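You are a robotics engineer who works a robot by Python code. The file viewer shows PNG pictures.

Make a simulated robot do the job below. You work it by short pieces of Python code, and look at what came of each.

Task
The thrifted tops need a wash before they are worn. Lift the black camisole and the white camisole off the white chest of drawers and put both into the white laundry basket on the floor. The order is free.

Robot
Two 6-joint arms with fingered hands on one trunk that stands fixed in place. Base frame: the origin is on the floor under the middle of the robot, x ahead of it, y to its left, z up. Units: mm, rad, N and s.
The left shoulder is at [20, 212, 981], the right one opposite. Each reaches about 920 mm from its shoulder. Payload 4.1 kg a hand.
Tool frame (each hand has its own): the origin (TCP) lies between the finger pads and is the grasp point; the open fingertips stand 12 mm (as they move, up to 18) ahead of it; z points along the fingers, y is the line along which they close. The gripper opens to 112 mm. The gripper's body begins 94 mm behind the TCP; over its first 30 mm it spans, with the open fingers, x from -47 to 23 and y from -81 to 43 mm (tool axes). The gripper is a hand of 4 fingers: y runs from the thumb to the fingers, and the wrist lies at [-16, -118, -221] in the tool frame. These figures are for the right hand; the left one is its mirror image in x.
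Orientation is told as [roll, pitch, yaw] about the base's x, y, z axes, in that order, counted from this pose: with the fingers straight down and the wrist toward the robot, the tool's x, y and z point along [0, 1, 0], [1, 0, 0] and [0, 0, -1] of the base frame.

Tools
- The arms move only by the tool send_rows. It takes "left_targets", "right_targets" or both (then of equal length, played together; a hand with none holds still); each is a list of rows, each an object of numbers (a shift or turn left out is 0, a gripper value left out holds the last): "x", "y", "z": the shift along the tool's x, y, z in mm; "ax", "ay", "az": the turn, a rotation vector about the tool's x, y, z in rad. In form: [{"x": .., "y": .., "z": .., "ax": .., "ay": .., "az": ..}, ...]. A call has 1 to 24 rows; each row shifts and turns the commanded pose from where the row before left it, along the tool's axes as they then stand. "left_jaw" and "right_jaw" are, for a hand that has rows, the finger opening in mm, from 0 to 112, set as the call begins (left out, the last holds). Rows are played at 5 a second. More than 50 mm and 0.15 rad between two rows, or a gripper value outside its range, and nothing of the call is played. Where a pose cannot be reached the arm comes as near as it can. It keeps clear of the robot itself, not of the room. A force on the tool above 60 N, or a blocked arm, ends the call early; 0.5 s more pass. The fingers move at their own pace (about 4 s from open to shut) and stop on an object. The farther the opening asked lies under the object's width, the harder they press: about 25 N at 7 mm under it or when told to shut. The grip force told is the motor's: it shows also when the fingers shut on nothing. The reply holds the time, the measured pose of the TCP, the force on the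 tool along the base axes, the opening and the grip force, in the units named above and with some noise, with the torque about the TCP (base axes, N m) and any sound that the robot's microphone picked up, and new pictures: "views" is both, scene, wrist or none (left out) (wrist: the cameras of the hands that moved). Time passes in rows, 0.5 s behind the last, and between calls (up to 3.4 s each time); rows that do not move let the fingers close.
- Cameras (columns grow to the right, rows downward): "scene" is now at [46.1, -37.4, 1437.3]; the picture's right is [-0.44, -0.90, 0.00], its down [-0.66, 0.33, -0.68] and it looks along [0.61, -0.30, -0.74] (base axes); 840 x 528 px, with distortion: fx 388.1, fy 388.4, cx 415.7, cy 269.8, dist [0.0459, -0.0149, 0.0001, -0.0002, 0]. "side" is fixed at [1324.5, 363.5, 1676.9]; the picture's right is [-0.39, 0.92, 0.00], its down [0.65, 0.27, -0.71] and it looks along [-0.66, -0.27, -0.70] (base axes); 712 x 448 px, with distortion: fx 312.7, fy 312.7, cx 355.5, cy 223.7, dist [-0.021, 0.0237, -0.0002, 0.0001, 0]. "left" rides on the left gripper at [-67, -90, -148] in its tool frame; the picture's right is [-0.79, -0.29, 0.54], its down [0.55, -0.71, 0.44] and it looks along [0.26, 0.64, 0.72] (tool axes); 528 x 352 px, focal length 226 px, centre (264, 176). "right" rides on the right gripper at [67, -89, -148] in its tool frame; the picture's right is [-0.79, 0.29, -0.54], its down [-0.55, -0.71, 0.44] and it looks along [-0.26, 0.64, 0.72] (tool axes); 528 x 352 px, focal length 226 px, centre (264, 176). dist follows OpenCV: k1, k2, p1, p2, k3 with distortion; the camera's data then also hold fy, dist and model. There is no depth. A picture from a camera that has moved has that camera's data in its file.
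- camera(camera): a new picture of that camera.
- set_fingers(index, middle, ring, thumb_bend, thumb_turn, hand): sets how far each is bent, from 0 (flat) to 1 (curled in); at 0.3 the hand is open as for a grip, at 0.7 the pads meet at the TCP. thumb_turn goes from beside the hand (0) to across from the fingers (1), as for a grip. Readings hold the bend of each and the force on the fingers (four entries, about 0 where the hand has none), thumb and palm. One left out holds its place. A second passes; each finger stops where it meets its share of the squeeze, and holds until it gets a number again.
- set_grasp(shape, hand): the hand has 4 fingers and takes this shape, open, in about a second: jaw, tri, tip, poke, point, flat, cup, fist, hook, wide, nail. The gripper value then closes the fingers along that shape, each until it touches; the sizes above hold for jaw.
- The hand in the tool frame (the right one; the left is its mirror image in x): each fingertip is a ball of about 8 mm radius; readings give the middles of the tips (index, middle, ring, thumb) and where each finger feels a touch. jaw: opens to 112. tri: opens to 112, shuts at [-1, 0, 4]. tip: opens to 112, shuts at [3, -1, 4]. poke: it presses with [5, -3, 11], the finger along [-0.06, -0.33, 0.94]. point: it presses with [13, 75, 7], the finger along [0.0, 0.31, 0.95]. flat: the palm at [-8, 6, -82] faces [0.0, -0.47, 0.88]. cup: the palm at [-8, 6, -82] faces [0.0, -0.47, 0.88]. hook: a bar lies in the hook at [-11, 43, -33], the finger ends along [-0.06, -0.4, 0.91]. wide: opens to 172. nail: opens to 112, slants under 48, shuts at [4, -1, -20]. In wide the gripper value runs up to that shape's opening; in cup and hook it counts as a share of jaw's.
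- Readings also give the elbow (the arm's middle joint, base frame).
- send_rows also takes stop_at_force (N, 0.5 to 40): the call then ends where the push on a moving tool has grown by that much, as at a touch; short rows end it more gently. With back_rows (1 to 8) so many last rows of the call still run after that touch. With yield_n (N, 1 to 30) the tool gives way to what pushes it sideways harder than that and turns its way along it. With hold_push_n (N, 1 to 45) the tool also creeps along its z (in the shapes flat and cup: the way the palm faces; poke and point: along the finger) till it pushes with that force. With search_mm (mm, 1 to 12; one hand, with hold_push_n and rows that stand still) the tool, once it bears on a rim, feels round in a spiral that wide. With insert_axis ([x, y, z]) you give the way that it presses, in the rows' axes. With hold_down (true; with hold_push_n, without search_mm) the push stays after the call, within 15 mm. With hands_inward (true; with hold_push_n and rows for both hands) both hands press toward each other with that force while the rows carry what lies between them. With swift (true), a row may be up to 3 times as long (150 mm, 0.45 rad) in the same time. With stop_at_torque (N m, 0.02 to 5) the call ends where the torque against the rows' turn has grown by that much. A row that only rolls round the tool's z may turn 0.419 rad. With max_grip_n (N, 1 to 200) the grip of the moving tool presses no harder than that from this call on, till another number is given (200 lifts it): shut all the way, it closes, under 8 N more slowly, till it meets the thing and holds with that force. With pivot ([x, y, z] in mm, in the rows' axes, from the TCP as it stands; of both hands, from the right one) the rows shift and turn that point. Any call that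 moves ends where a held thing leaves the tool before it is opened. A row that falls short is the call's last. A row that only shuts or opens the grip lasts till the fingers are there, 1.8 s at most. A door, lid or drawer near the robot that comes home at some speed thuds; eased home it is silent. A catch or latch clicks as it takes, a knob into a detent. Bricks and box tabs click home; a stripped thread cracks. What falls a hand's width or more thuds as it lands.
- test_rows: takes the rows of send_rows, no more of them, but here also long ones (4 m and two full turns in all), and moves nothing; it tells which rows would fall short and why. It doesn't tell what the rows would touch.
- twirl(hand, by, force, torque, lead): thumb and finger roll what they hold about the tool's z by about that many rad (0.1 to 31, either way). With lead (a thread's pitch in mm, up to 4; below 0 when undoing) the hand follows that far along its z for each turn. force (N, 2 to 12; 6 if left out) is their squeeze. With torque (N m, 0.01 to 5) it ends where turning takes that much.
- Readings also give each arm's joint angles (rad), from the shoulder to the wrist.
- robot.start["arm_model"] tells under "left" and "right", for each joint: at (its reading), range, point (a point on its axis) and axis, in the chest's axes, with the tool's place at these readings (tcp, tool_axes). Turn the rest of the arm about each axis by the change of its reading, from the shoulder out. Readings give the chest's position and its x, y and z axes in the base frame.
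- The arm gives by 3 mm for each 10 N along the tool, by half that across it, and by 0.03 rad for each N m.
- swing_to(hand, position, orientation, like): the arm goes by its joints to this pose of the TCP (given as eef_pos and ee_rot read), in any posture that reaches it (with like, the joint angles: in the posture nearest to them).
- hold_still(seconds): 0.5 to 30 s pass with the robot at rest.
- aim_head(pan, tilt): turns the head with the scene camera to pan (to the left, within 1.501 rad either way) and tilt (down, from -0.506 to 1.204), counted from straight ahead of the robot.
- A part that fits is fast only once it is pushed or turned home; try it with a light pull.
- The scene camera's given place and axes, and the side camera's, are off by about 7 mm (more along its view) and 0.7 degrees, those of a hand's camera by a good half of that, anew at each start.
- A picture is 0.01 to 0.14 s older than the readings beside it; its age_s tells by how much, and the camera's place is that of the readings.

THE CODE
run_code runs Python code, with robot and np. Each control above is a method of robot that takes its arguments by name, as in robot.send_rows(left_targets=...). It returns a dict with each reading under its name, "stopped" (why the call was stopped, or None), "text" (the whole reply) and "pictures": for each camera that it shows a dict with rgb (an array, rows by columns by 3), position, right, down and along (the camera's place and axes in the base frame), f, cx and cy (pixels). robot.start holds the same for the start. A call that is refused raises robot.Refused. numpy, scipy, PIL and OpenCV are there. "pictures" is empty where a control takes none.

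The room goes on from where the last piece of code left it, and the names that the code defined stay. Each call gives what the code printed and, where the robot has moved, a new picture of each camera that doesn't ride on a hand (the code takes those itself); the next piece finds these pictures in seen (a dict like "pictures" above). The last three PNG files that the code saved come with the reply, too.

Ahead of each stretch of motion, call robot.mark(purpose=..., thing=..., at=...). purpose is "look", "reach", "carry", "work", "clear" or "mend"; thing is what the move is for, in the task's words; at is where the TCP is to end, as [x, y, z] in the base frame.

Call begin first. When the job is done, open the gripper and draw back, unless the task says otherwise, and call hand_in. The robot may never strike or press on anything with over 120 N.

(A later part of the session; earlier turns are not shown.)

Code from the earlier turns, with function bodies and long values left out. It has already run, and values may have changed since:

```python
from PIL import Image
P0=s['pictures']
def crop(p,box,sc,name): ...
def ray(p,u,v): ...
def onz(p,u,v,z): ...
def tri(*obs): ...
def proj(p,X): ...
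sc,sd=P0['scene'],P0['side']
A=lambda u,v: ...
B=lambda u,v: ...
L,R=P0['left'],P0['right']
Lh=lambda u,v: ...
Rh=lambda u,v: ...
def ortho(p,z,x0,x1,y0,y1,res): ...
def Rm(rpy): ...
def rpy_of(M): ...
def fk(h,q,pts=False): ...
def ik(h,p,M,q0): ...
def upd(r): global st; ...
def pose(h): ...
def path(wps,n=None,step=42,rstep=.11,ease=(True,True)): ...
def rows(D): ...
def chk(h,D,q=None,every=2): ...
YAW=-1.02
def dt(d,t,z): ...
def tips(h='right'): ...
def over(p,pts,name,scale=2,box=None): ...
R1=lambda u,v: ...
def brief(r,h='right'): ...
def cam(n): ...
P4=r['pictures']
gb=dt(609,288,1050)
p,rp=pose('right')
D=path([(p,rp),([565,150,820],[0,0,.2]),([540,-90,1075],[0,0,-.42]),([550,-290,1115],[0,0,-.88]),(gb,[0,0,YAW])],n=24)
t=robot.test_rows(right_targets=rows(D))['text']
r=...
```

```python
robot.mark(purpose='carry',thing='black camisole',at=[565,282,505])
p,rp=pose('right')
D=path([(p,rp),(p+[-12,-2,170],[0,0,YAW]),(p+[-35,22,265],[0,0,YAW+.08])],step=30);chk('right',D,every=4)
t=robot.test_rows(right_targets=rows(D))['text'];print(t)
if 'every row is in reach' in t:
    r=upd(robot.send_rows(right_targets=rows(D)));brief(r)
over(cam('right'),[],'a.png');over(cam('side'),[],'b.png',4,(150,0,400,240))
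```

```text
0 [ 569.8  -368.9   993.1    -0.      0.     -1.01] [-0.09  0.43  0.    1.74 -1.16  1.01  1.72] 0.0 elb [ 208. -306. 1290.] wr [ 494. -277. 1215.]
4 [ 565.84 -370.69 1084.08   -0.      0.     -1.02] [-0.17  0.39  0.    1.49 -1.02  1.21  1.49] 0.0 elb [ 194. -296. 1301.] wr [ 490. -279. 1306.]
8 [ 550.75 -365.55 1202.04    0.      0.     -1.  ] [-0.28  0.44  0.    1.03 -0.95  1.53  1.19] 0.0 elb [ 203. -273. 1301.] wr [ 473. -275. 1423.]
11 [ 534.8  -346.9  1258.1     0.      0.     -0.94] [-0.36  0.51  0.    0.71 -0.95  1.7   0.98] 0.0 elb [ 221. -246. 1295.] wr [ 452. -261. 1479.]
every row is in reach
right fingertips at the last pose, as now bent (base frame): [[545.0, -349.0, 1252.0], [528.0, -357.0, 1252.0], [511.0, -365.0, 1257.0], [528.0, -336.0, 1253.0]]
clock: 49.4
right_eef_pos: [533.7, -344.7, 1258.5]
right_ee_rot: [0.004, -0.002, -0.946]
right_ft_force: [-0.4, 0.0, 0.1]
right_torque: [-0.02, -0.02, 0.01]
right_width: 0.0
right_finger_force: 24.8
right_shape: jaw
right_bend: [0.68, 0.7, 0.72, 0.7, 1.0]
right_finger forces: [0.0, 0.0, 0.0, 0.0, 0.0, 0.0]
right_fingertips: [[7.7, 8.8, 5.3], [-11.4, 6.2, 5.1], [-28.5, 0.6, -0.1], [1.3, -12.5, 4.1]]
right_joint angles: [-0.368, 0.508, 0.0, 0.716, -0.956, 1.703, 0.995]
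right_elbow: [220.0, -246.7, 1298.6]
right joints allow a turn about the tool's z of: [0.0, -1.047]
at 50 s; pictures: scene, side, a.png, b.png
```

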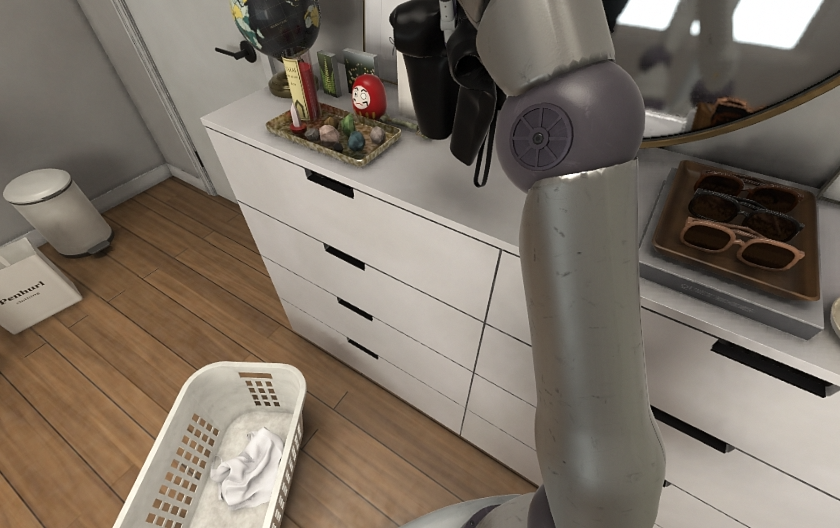

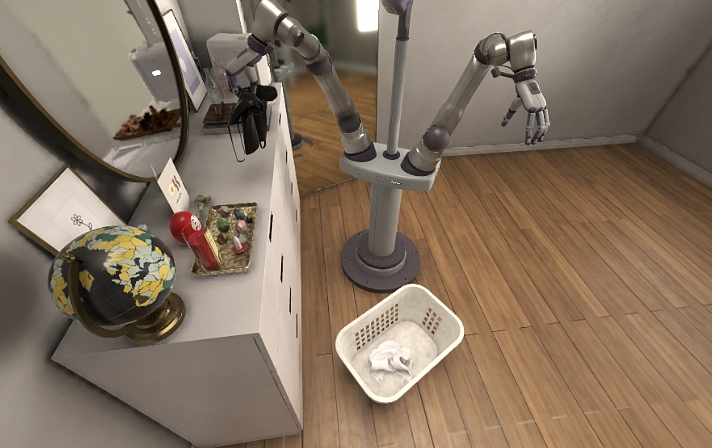

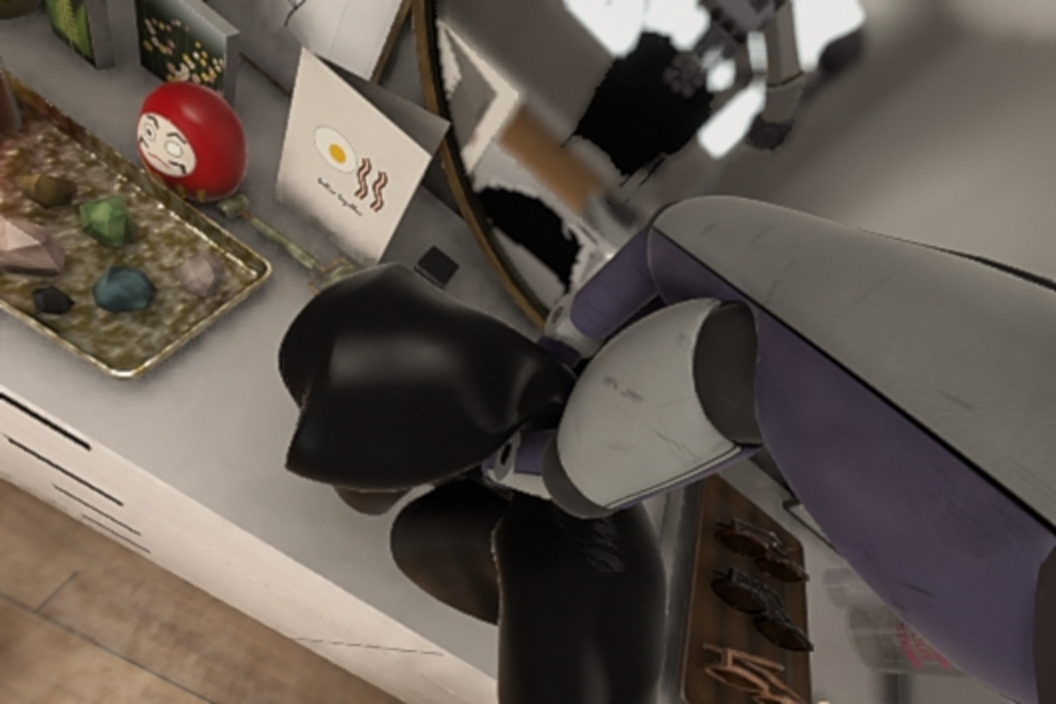

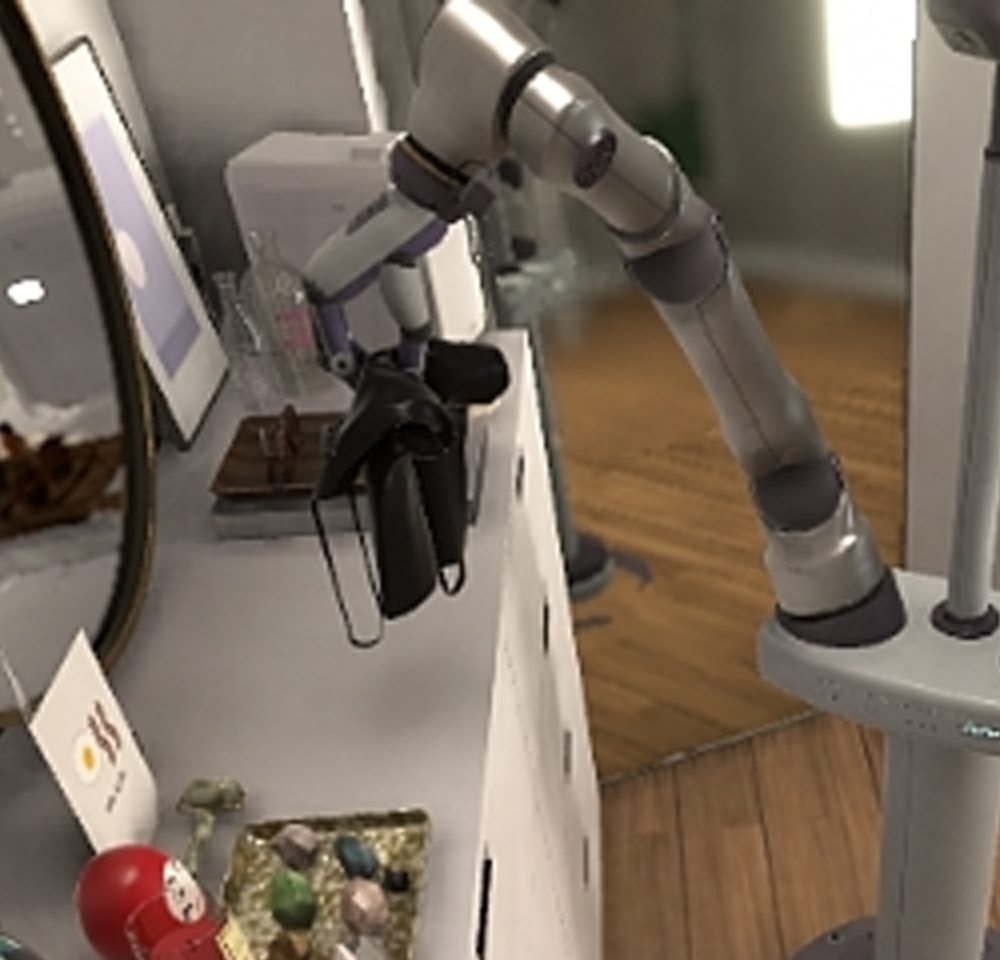

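```python
p,rp=pose('right')
D=path([(p,rp),([495,-170,1250],[0,0,-.52]),([535,120,1065],[0,0,.15]),([566,280,800],[0,0,.5])],step=42)
D2=path([(D[-1,:3],D[-1,3:]),([566,288,508],[0,0,.57])],step=38)
print(len(D));q=chk('right',D,every=4);chk('right',D2,q,every=3)
t=robot.test_rows(right_targets=rows(D))['text'];print(t)
if 'every row is in reach' in t:
    r=upd(robot.send_rows(right_targets=rows(D)));brief(r)
    if not r['stopped']:
        t=robot.test_rows(right_targets=rows(D2))['text'];print(t)
        if 'every row is in reach' in t:
            r=upd(robot.send_rows(right_targets=rows(D2)));brief(r)
over(cam('right'),[],'a.png');over(cam('side'),[],'b.png',3,(260,120,520,430))
```

```text
24
0 [ 533.7  -344.7  1258.5     0.     -0.     -0.95] [-0.37  0.5   0.    0.73 -0.96  1.7   1.  ] 0.0 elb [ 217. -246. 1297.] wr [ 450. -259. 1480.]
4 [ 500.89 -227.03 1254.41    0.     -0.     -0.66] [-0.6   0.34  0.    1.14 -0.9   1.59  1.11] 0.0 elb [ 151. -244. 1330.] wr [ 397. -168. 1476.]
8 [ 501.57  -72.79 1219.24    0.      0.     -0.29] [-0.79  0.42  0.    1.25 -0.81  1.4   1.08] 0.0 elb [ 151. -200. 1331.] wr [ 384.  -55. 1441.]
12 [ 523.08   56.1  1126.89    0.      0.      0.01] [-0.84  0.58  0.    1.38 -0.79  1.08  1.07] 0.0 elb [ 178. -147. 1314.] wr [ 405.   39. 1348.]
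16 [ 542.86  165.69 1011.72    0.      0.      0.25] [-0.84  0.82  0.    1.4  -0.85  0.77  1.06] 0.0 elb [ 219.  -81. 1270.] wr [ 432.  120. 1233.]
20 [558.69 248.48 875.55   0.     0.     0.43] [-0.81  1.12  0.    1.32 -0.99  0.53  1.11] 0.0 elb [ 262.  -18. 1190.] wr [ 458.  184. 1097.]
23 [566.  280.  800.    0.    0.    0.5] [-0.79  1.29  0.    1.22 -1.08  0.44  1.15] 0.0 elb [ 281.   10. 1133.] wr [ 470.  209. 1021.]
0 [566.  280.  800.    0.    0.    0.5] [-0.79  1.29  0.    1.22 -1.08  0.44  1.15] 0.0 elb [ 281.   10. 1133.] wr [ 470.  209. 1021.]
3 [566.   282.02 726.1    0.     0.     0.52] [-0.72  1.4   0.    1.25 -1.42  0.35  1.44] 0.0 elb [ 301.   11. 1089.] wr [471. 209. 947.]
6 [566.   284.99 617.95   0.     0.     0.54] [-0.64  1.63  0.    1.1  -1.75  0.3   1.68] 0.0 elb [ 318.   14. 1001.] wr [473. 210. 839.]
9 [566.   287.65 520.62   0.     0.     0.57] [-0.61  1.93  0.    0.73 -1.52  0.27  1.4 ] 0.0 elb [295.  26. 891.] wr [475. 210. 742.]
10 [566.   288.   508.     0.     0.     0.57] [-0.64  2.02  0.    0.56 -1.22  0.3   1.11] 0.0 elb [277.  34. 863.] wr [475. 210. 729.]
every row is in reach
right fingertips at the last pose, as now bent (base frame): [[570.0, 289.0, 793.0], [576.0, 272.0, 793.0], [580.0, 254.0, 798.0], [554.0, 273.0, 794.0]]
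clock: 58.4
right_eef_pos: [565.7, 276.8, 798.3]
right_ee_rot: [-0.001, -0.001, 0.496]
right_ft_force: [0.3, 0.0, 0.4]
right_torque: [0.01, -0.03, -0.01]
right_width: 0.0
right_finger_force: 25.5
right_shape: jaw
right_bend: [0.67, 0.71, 0.73, 0.7, 0.99]
right_finger forces: [0.0, 0.1, 0.0, 0.0, 0.0, 0.0]
right_fingertips: [[6.7, 10.6, 4.9], [-10.7, 4.9, 3.9], [-27.9, -0.7, -0.7], [5.1, -10.8, 3.9]]
right_joint angles: [-0.782, 1.29, 0.0, 1.234, -1.105, 0.433, 1.168]
right_elbow: [283.6, 8.4, 1135.2]
right joints allow a turn about the tool's z of: [0.698, -0.175]
every row is in reach
right fingertips at the last pose, as now bent (base frame): [[569.0, 297.0, 501.0], [575.0, 279.0, 502.0], [579.0, 262.0, 507.0], [552.0, 284.0, 502.0]]
clock: 60.9
right_eef_pos: [563.0, 286.9, 503.9]
right_ee_rot: [0.006, 0.0, 0.566]
right_ft_force: [-0.1, 0.3, -0.1]
right_torque: [0.01, -0.03, 0.0]
right_width: 0.0
right_finger_force: 24.6
right_shape: jaw
right_bend: [0.67, 0.71, 0.73, 0.7, 0.99]
right_finger forces: [0.0, 0.1, 0.0, 0.0, 0.0, 0.0]
right_fingertips: [[6.7, 10.6, 4.9], [-10.7, 4.9, 3.9], [-27.9, -0.7, -0.7], [5.5, -11.0, 4.4]]
right_joint angles: [-0.611, 1.99, 0.0, 0.651, -1.443, 0.269, 1.325]
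right_elbow: [289.1, 24.8, 869.6]
right joints allow a turn about the tool's z of: [0.175, 0.0]
at 61 s; pictures: scene, side, a.png, b.png
```

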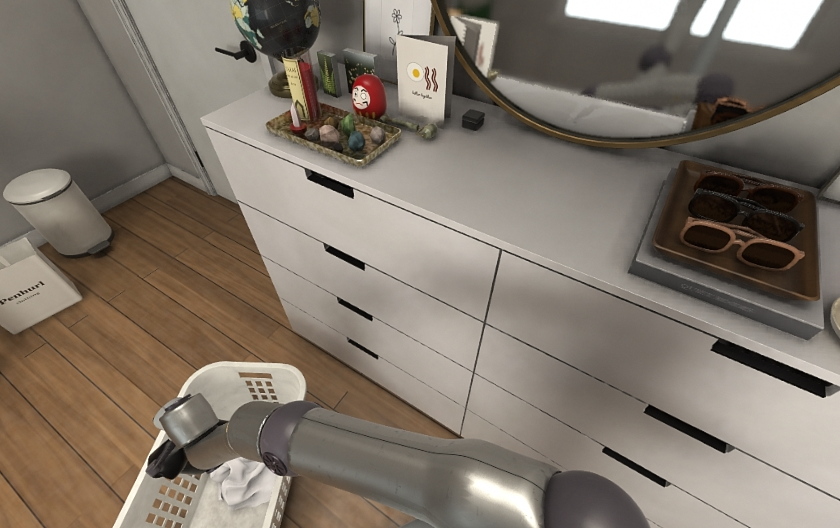

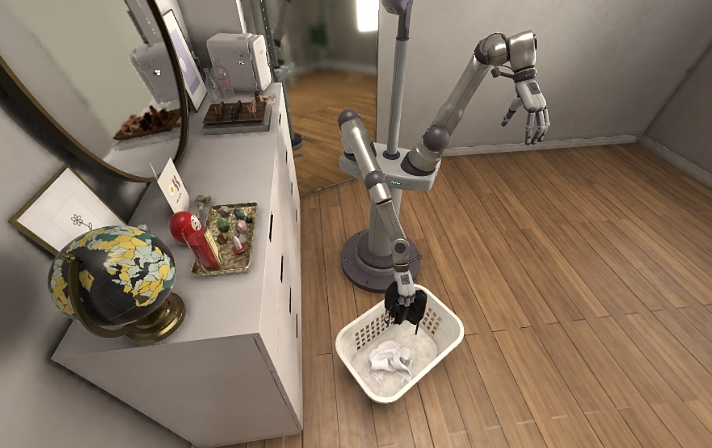

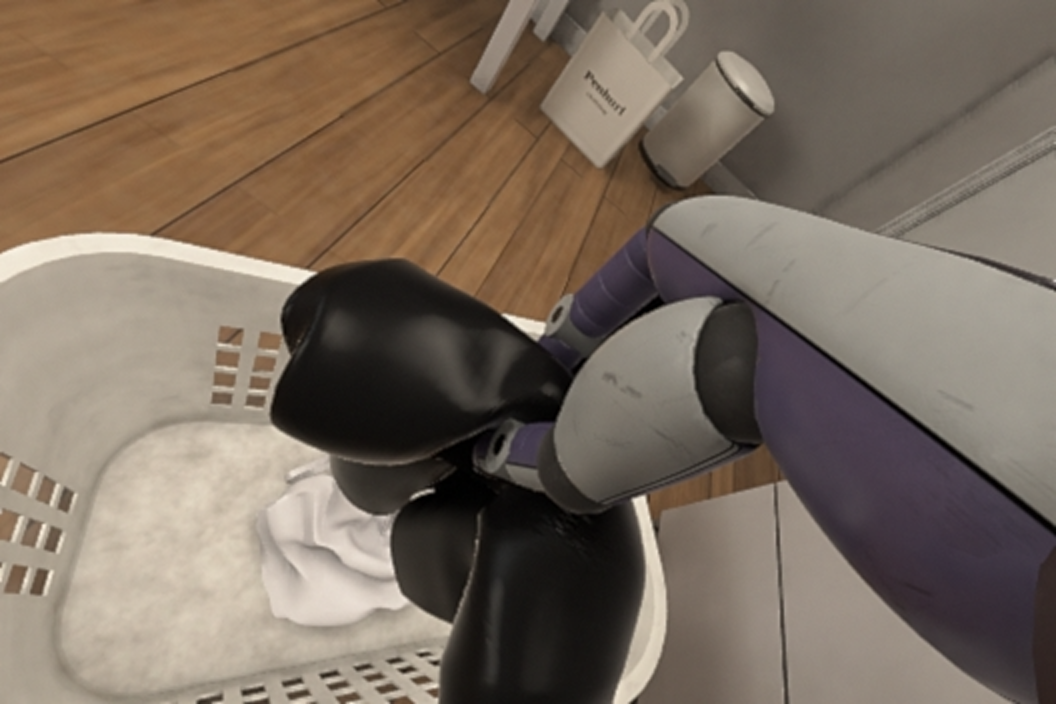

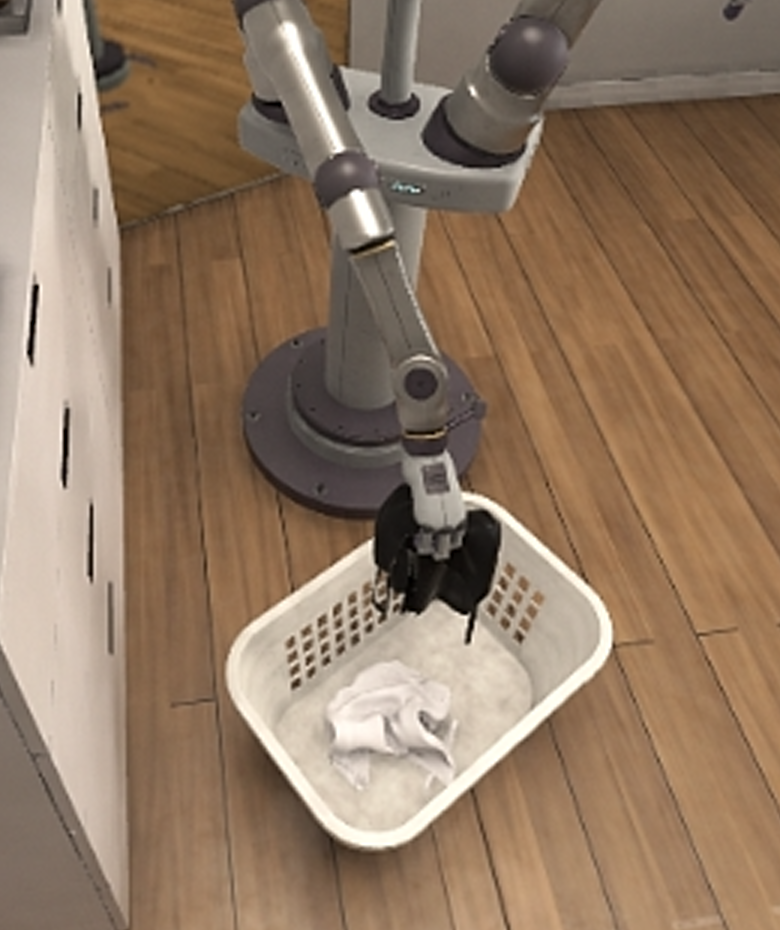

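```python
robot.mark(purpose='clear',thing='black camisole',at=[520,150,800])
r=upd(robot.send_rows(right_targets=[{}]*2,right_jaw=112));brief(r)
over(cam('right'),[],'a.png');over(cam('side'),[],'b.png',3,(260,120,520,430))
```

```text
clock: 62.9
right_eef_pos: [563.4, 286.7, 504.0]
right_ee_rot: [0.001, 0.001, 0.57]
right_ft_force: [0.4, -0.2, 0.4]
right_mean force: [0.17, -0.04, -0.23]
right_torque: [0.02, 0.01, -0.03]
right_width: 108.3
right_finger_force: 0.0
right_shape: jaw
right_bend: [0.31, 0.3, 0.3, 0.16, 0.97]
right_finger forces: [0.1, 0.0, 0.0, 0.0, 0.0, 0.2]
right_fingertips: [[12.1, 63.1, 4.6], [-11.2, 64.1, 4.6], [-34.1, 64.0, 1.1], [-0.1, -65.3, 1.6]]
right_joint angles: [-0.62, 2.0, 0.0, 0.623, -1.368, 0.278, 1.25]
right_elbow: [279.8, 28.5, 867.4]
right joints allow a turn about the tool's z of: [0.175, 0.0]
at 63 s; pictures: scene, side, a.png, b.png
```

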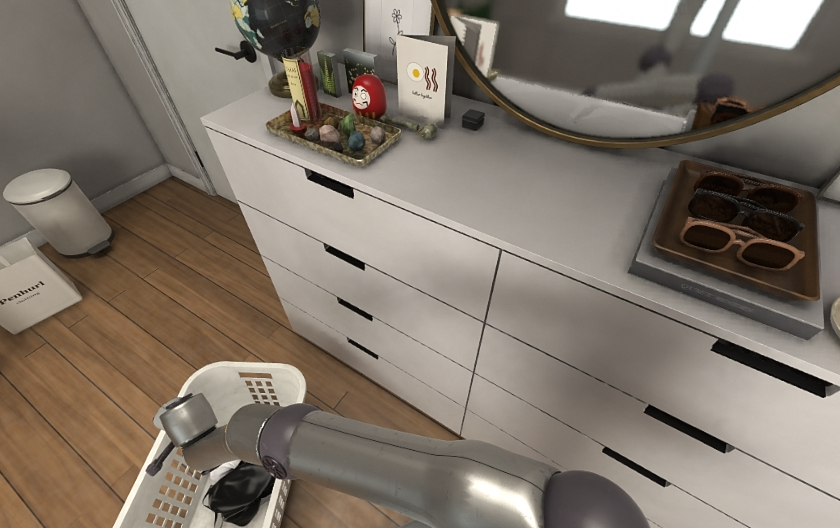

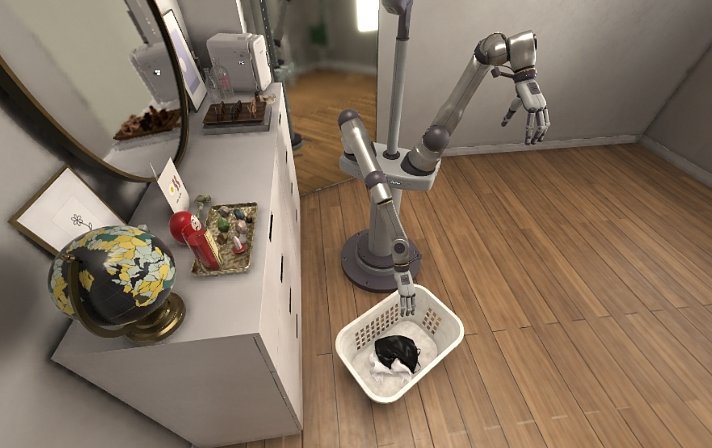

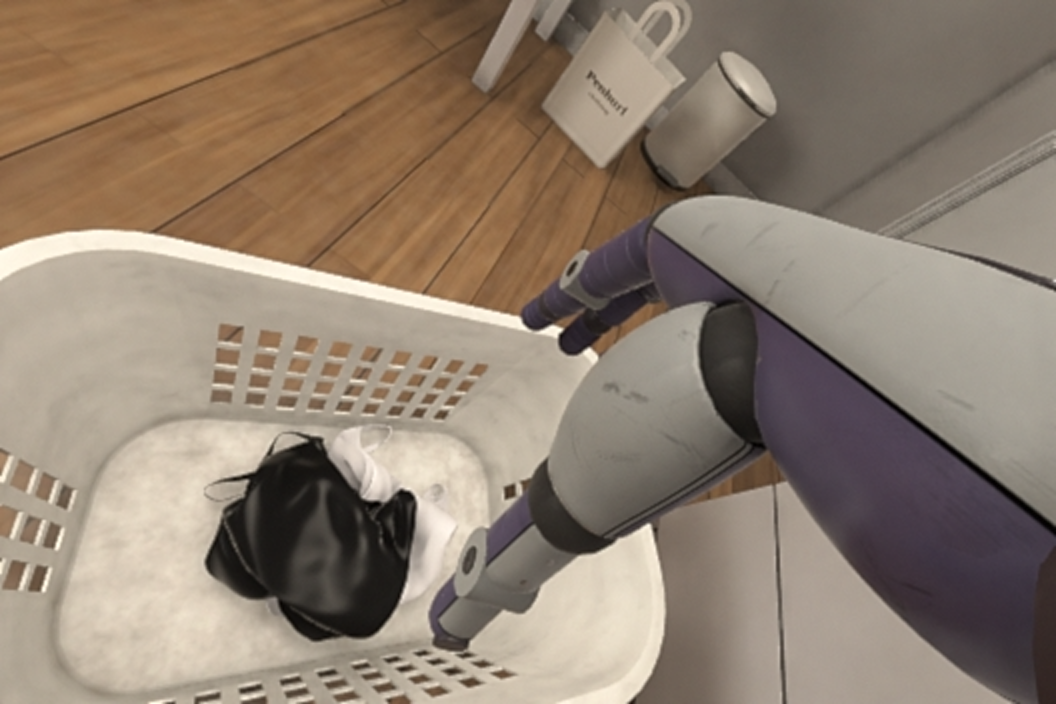

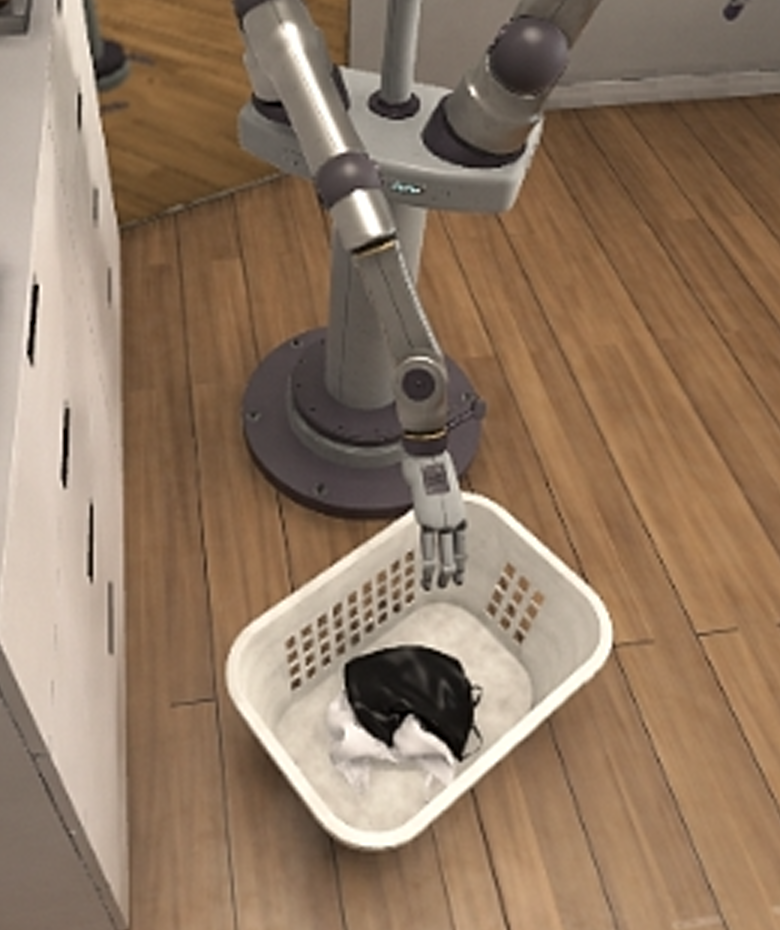

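```python
p,rp=pose('right')
D=path([(p,rp),([520,150,800],[0,0,.22])])
t=robot.test_rows(right_targets=rows(D))['text'];print(t)
if 'every row is in reach' in t:
    r=upd(robot.send_rows(right_targets=rows(D)));brief(r)
for n,f in (('scene','a.png'),('side','b.png')):
    d=np.abs(np.asarray(cam(n)['rgb']).astype(int)-np.asarray(P0[n]['rgb']).astype(int))
    Image.fromarray(np.clip(d*3,0,255).astype(np.uint8)).save(f)
```

```text
every row is in reach
right fingertips at the last pose, as now bent (base frame): [[580.0, 175.0, 798.0], [586.0, 153.0, 798.0], [591.0, 131.0, 801.0], [458.0, 136.0, 800.0]]
clock: 65.5
right_eef_pos: [520.6, 149.8, 800.7]
right_ee_rot: [0.0, 0.0, 0.225]
right_ft_force: [0.3, -0.5, -0.2]
right_torque: [0.01, 0.02, 0.03]
right_width: 108.3
right_finger_force: 0.1
right_shape: jaw
right_bend: [0.31, 0.3, 0.3, 0.16, 0.97]
right_finger forces: [0.1, 0.0, 0.0, 0.0, 0.1, 0.0]
right_fingertips: [[12.1, 63.1, 4.6], [-11.2, 64.1, 4.6], [-34.1, 64.0, 1.1], [-0.1, -65.3, 1.6]]
right_joint angles: [-0.641, 0.991, 0.0, 1.874, -1.883, 0.515, 2.114]
right_elbow: [283.4, -83.7, 1211.1]
right joints allow a turn about the tool's z of: [1.571, -0.698]
at 65 s; pictures: scene, side, a.png, b.png
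```

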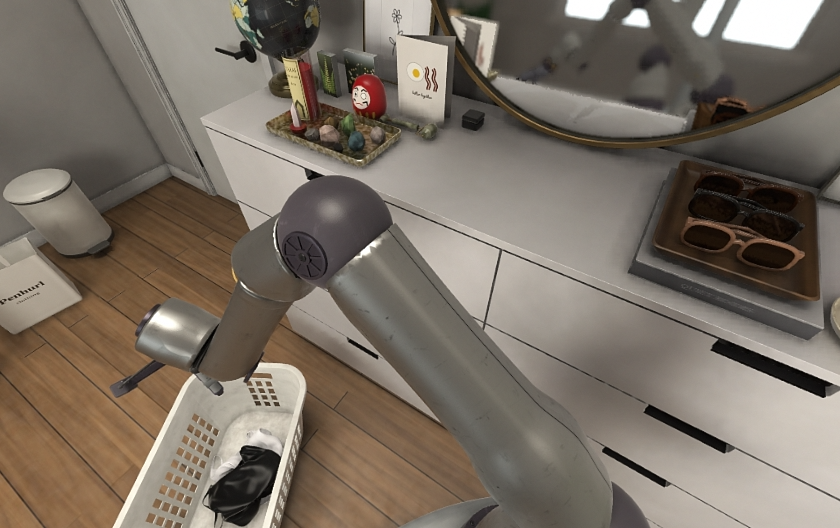

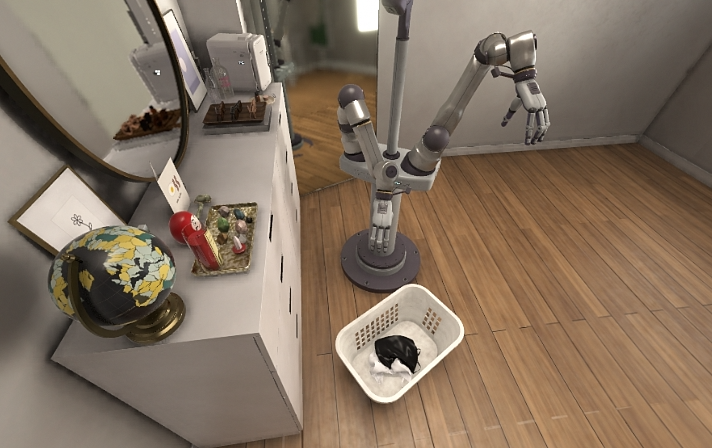

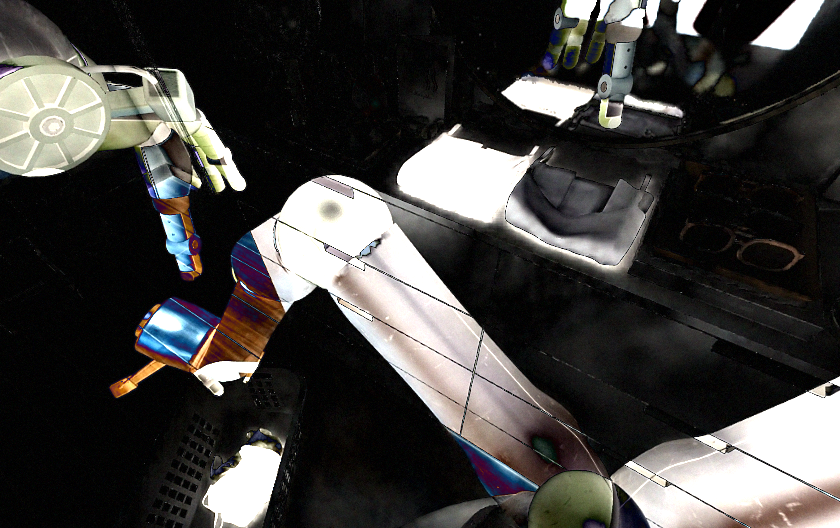

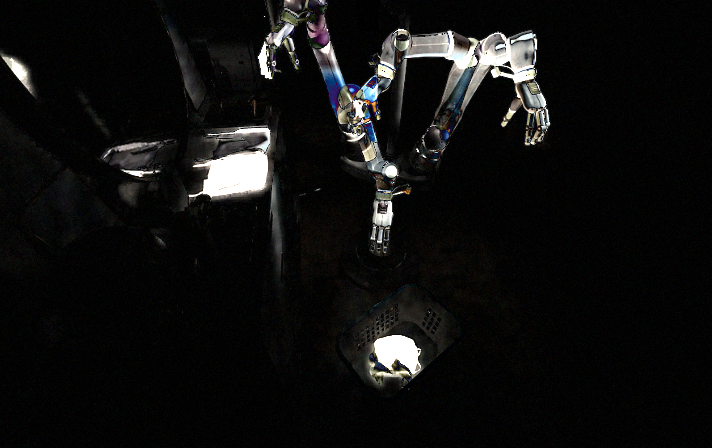

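Request:
hand_in()

```text
Handed in.
```

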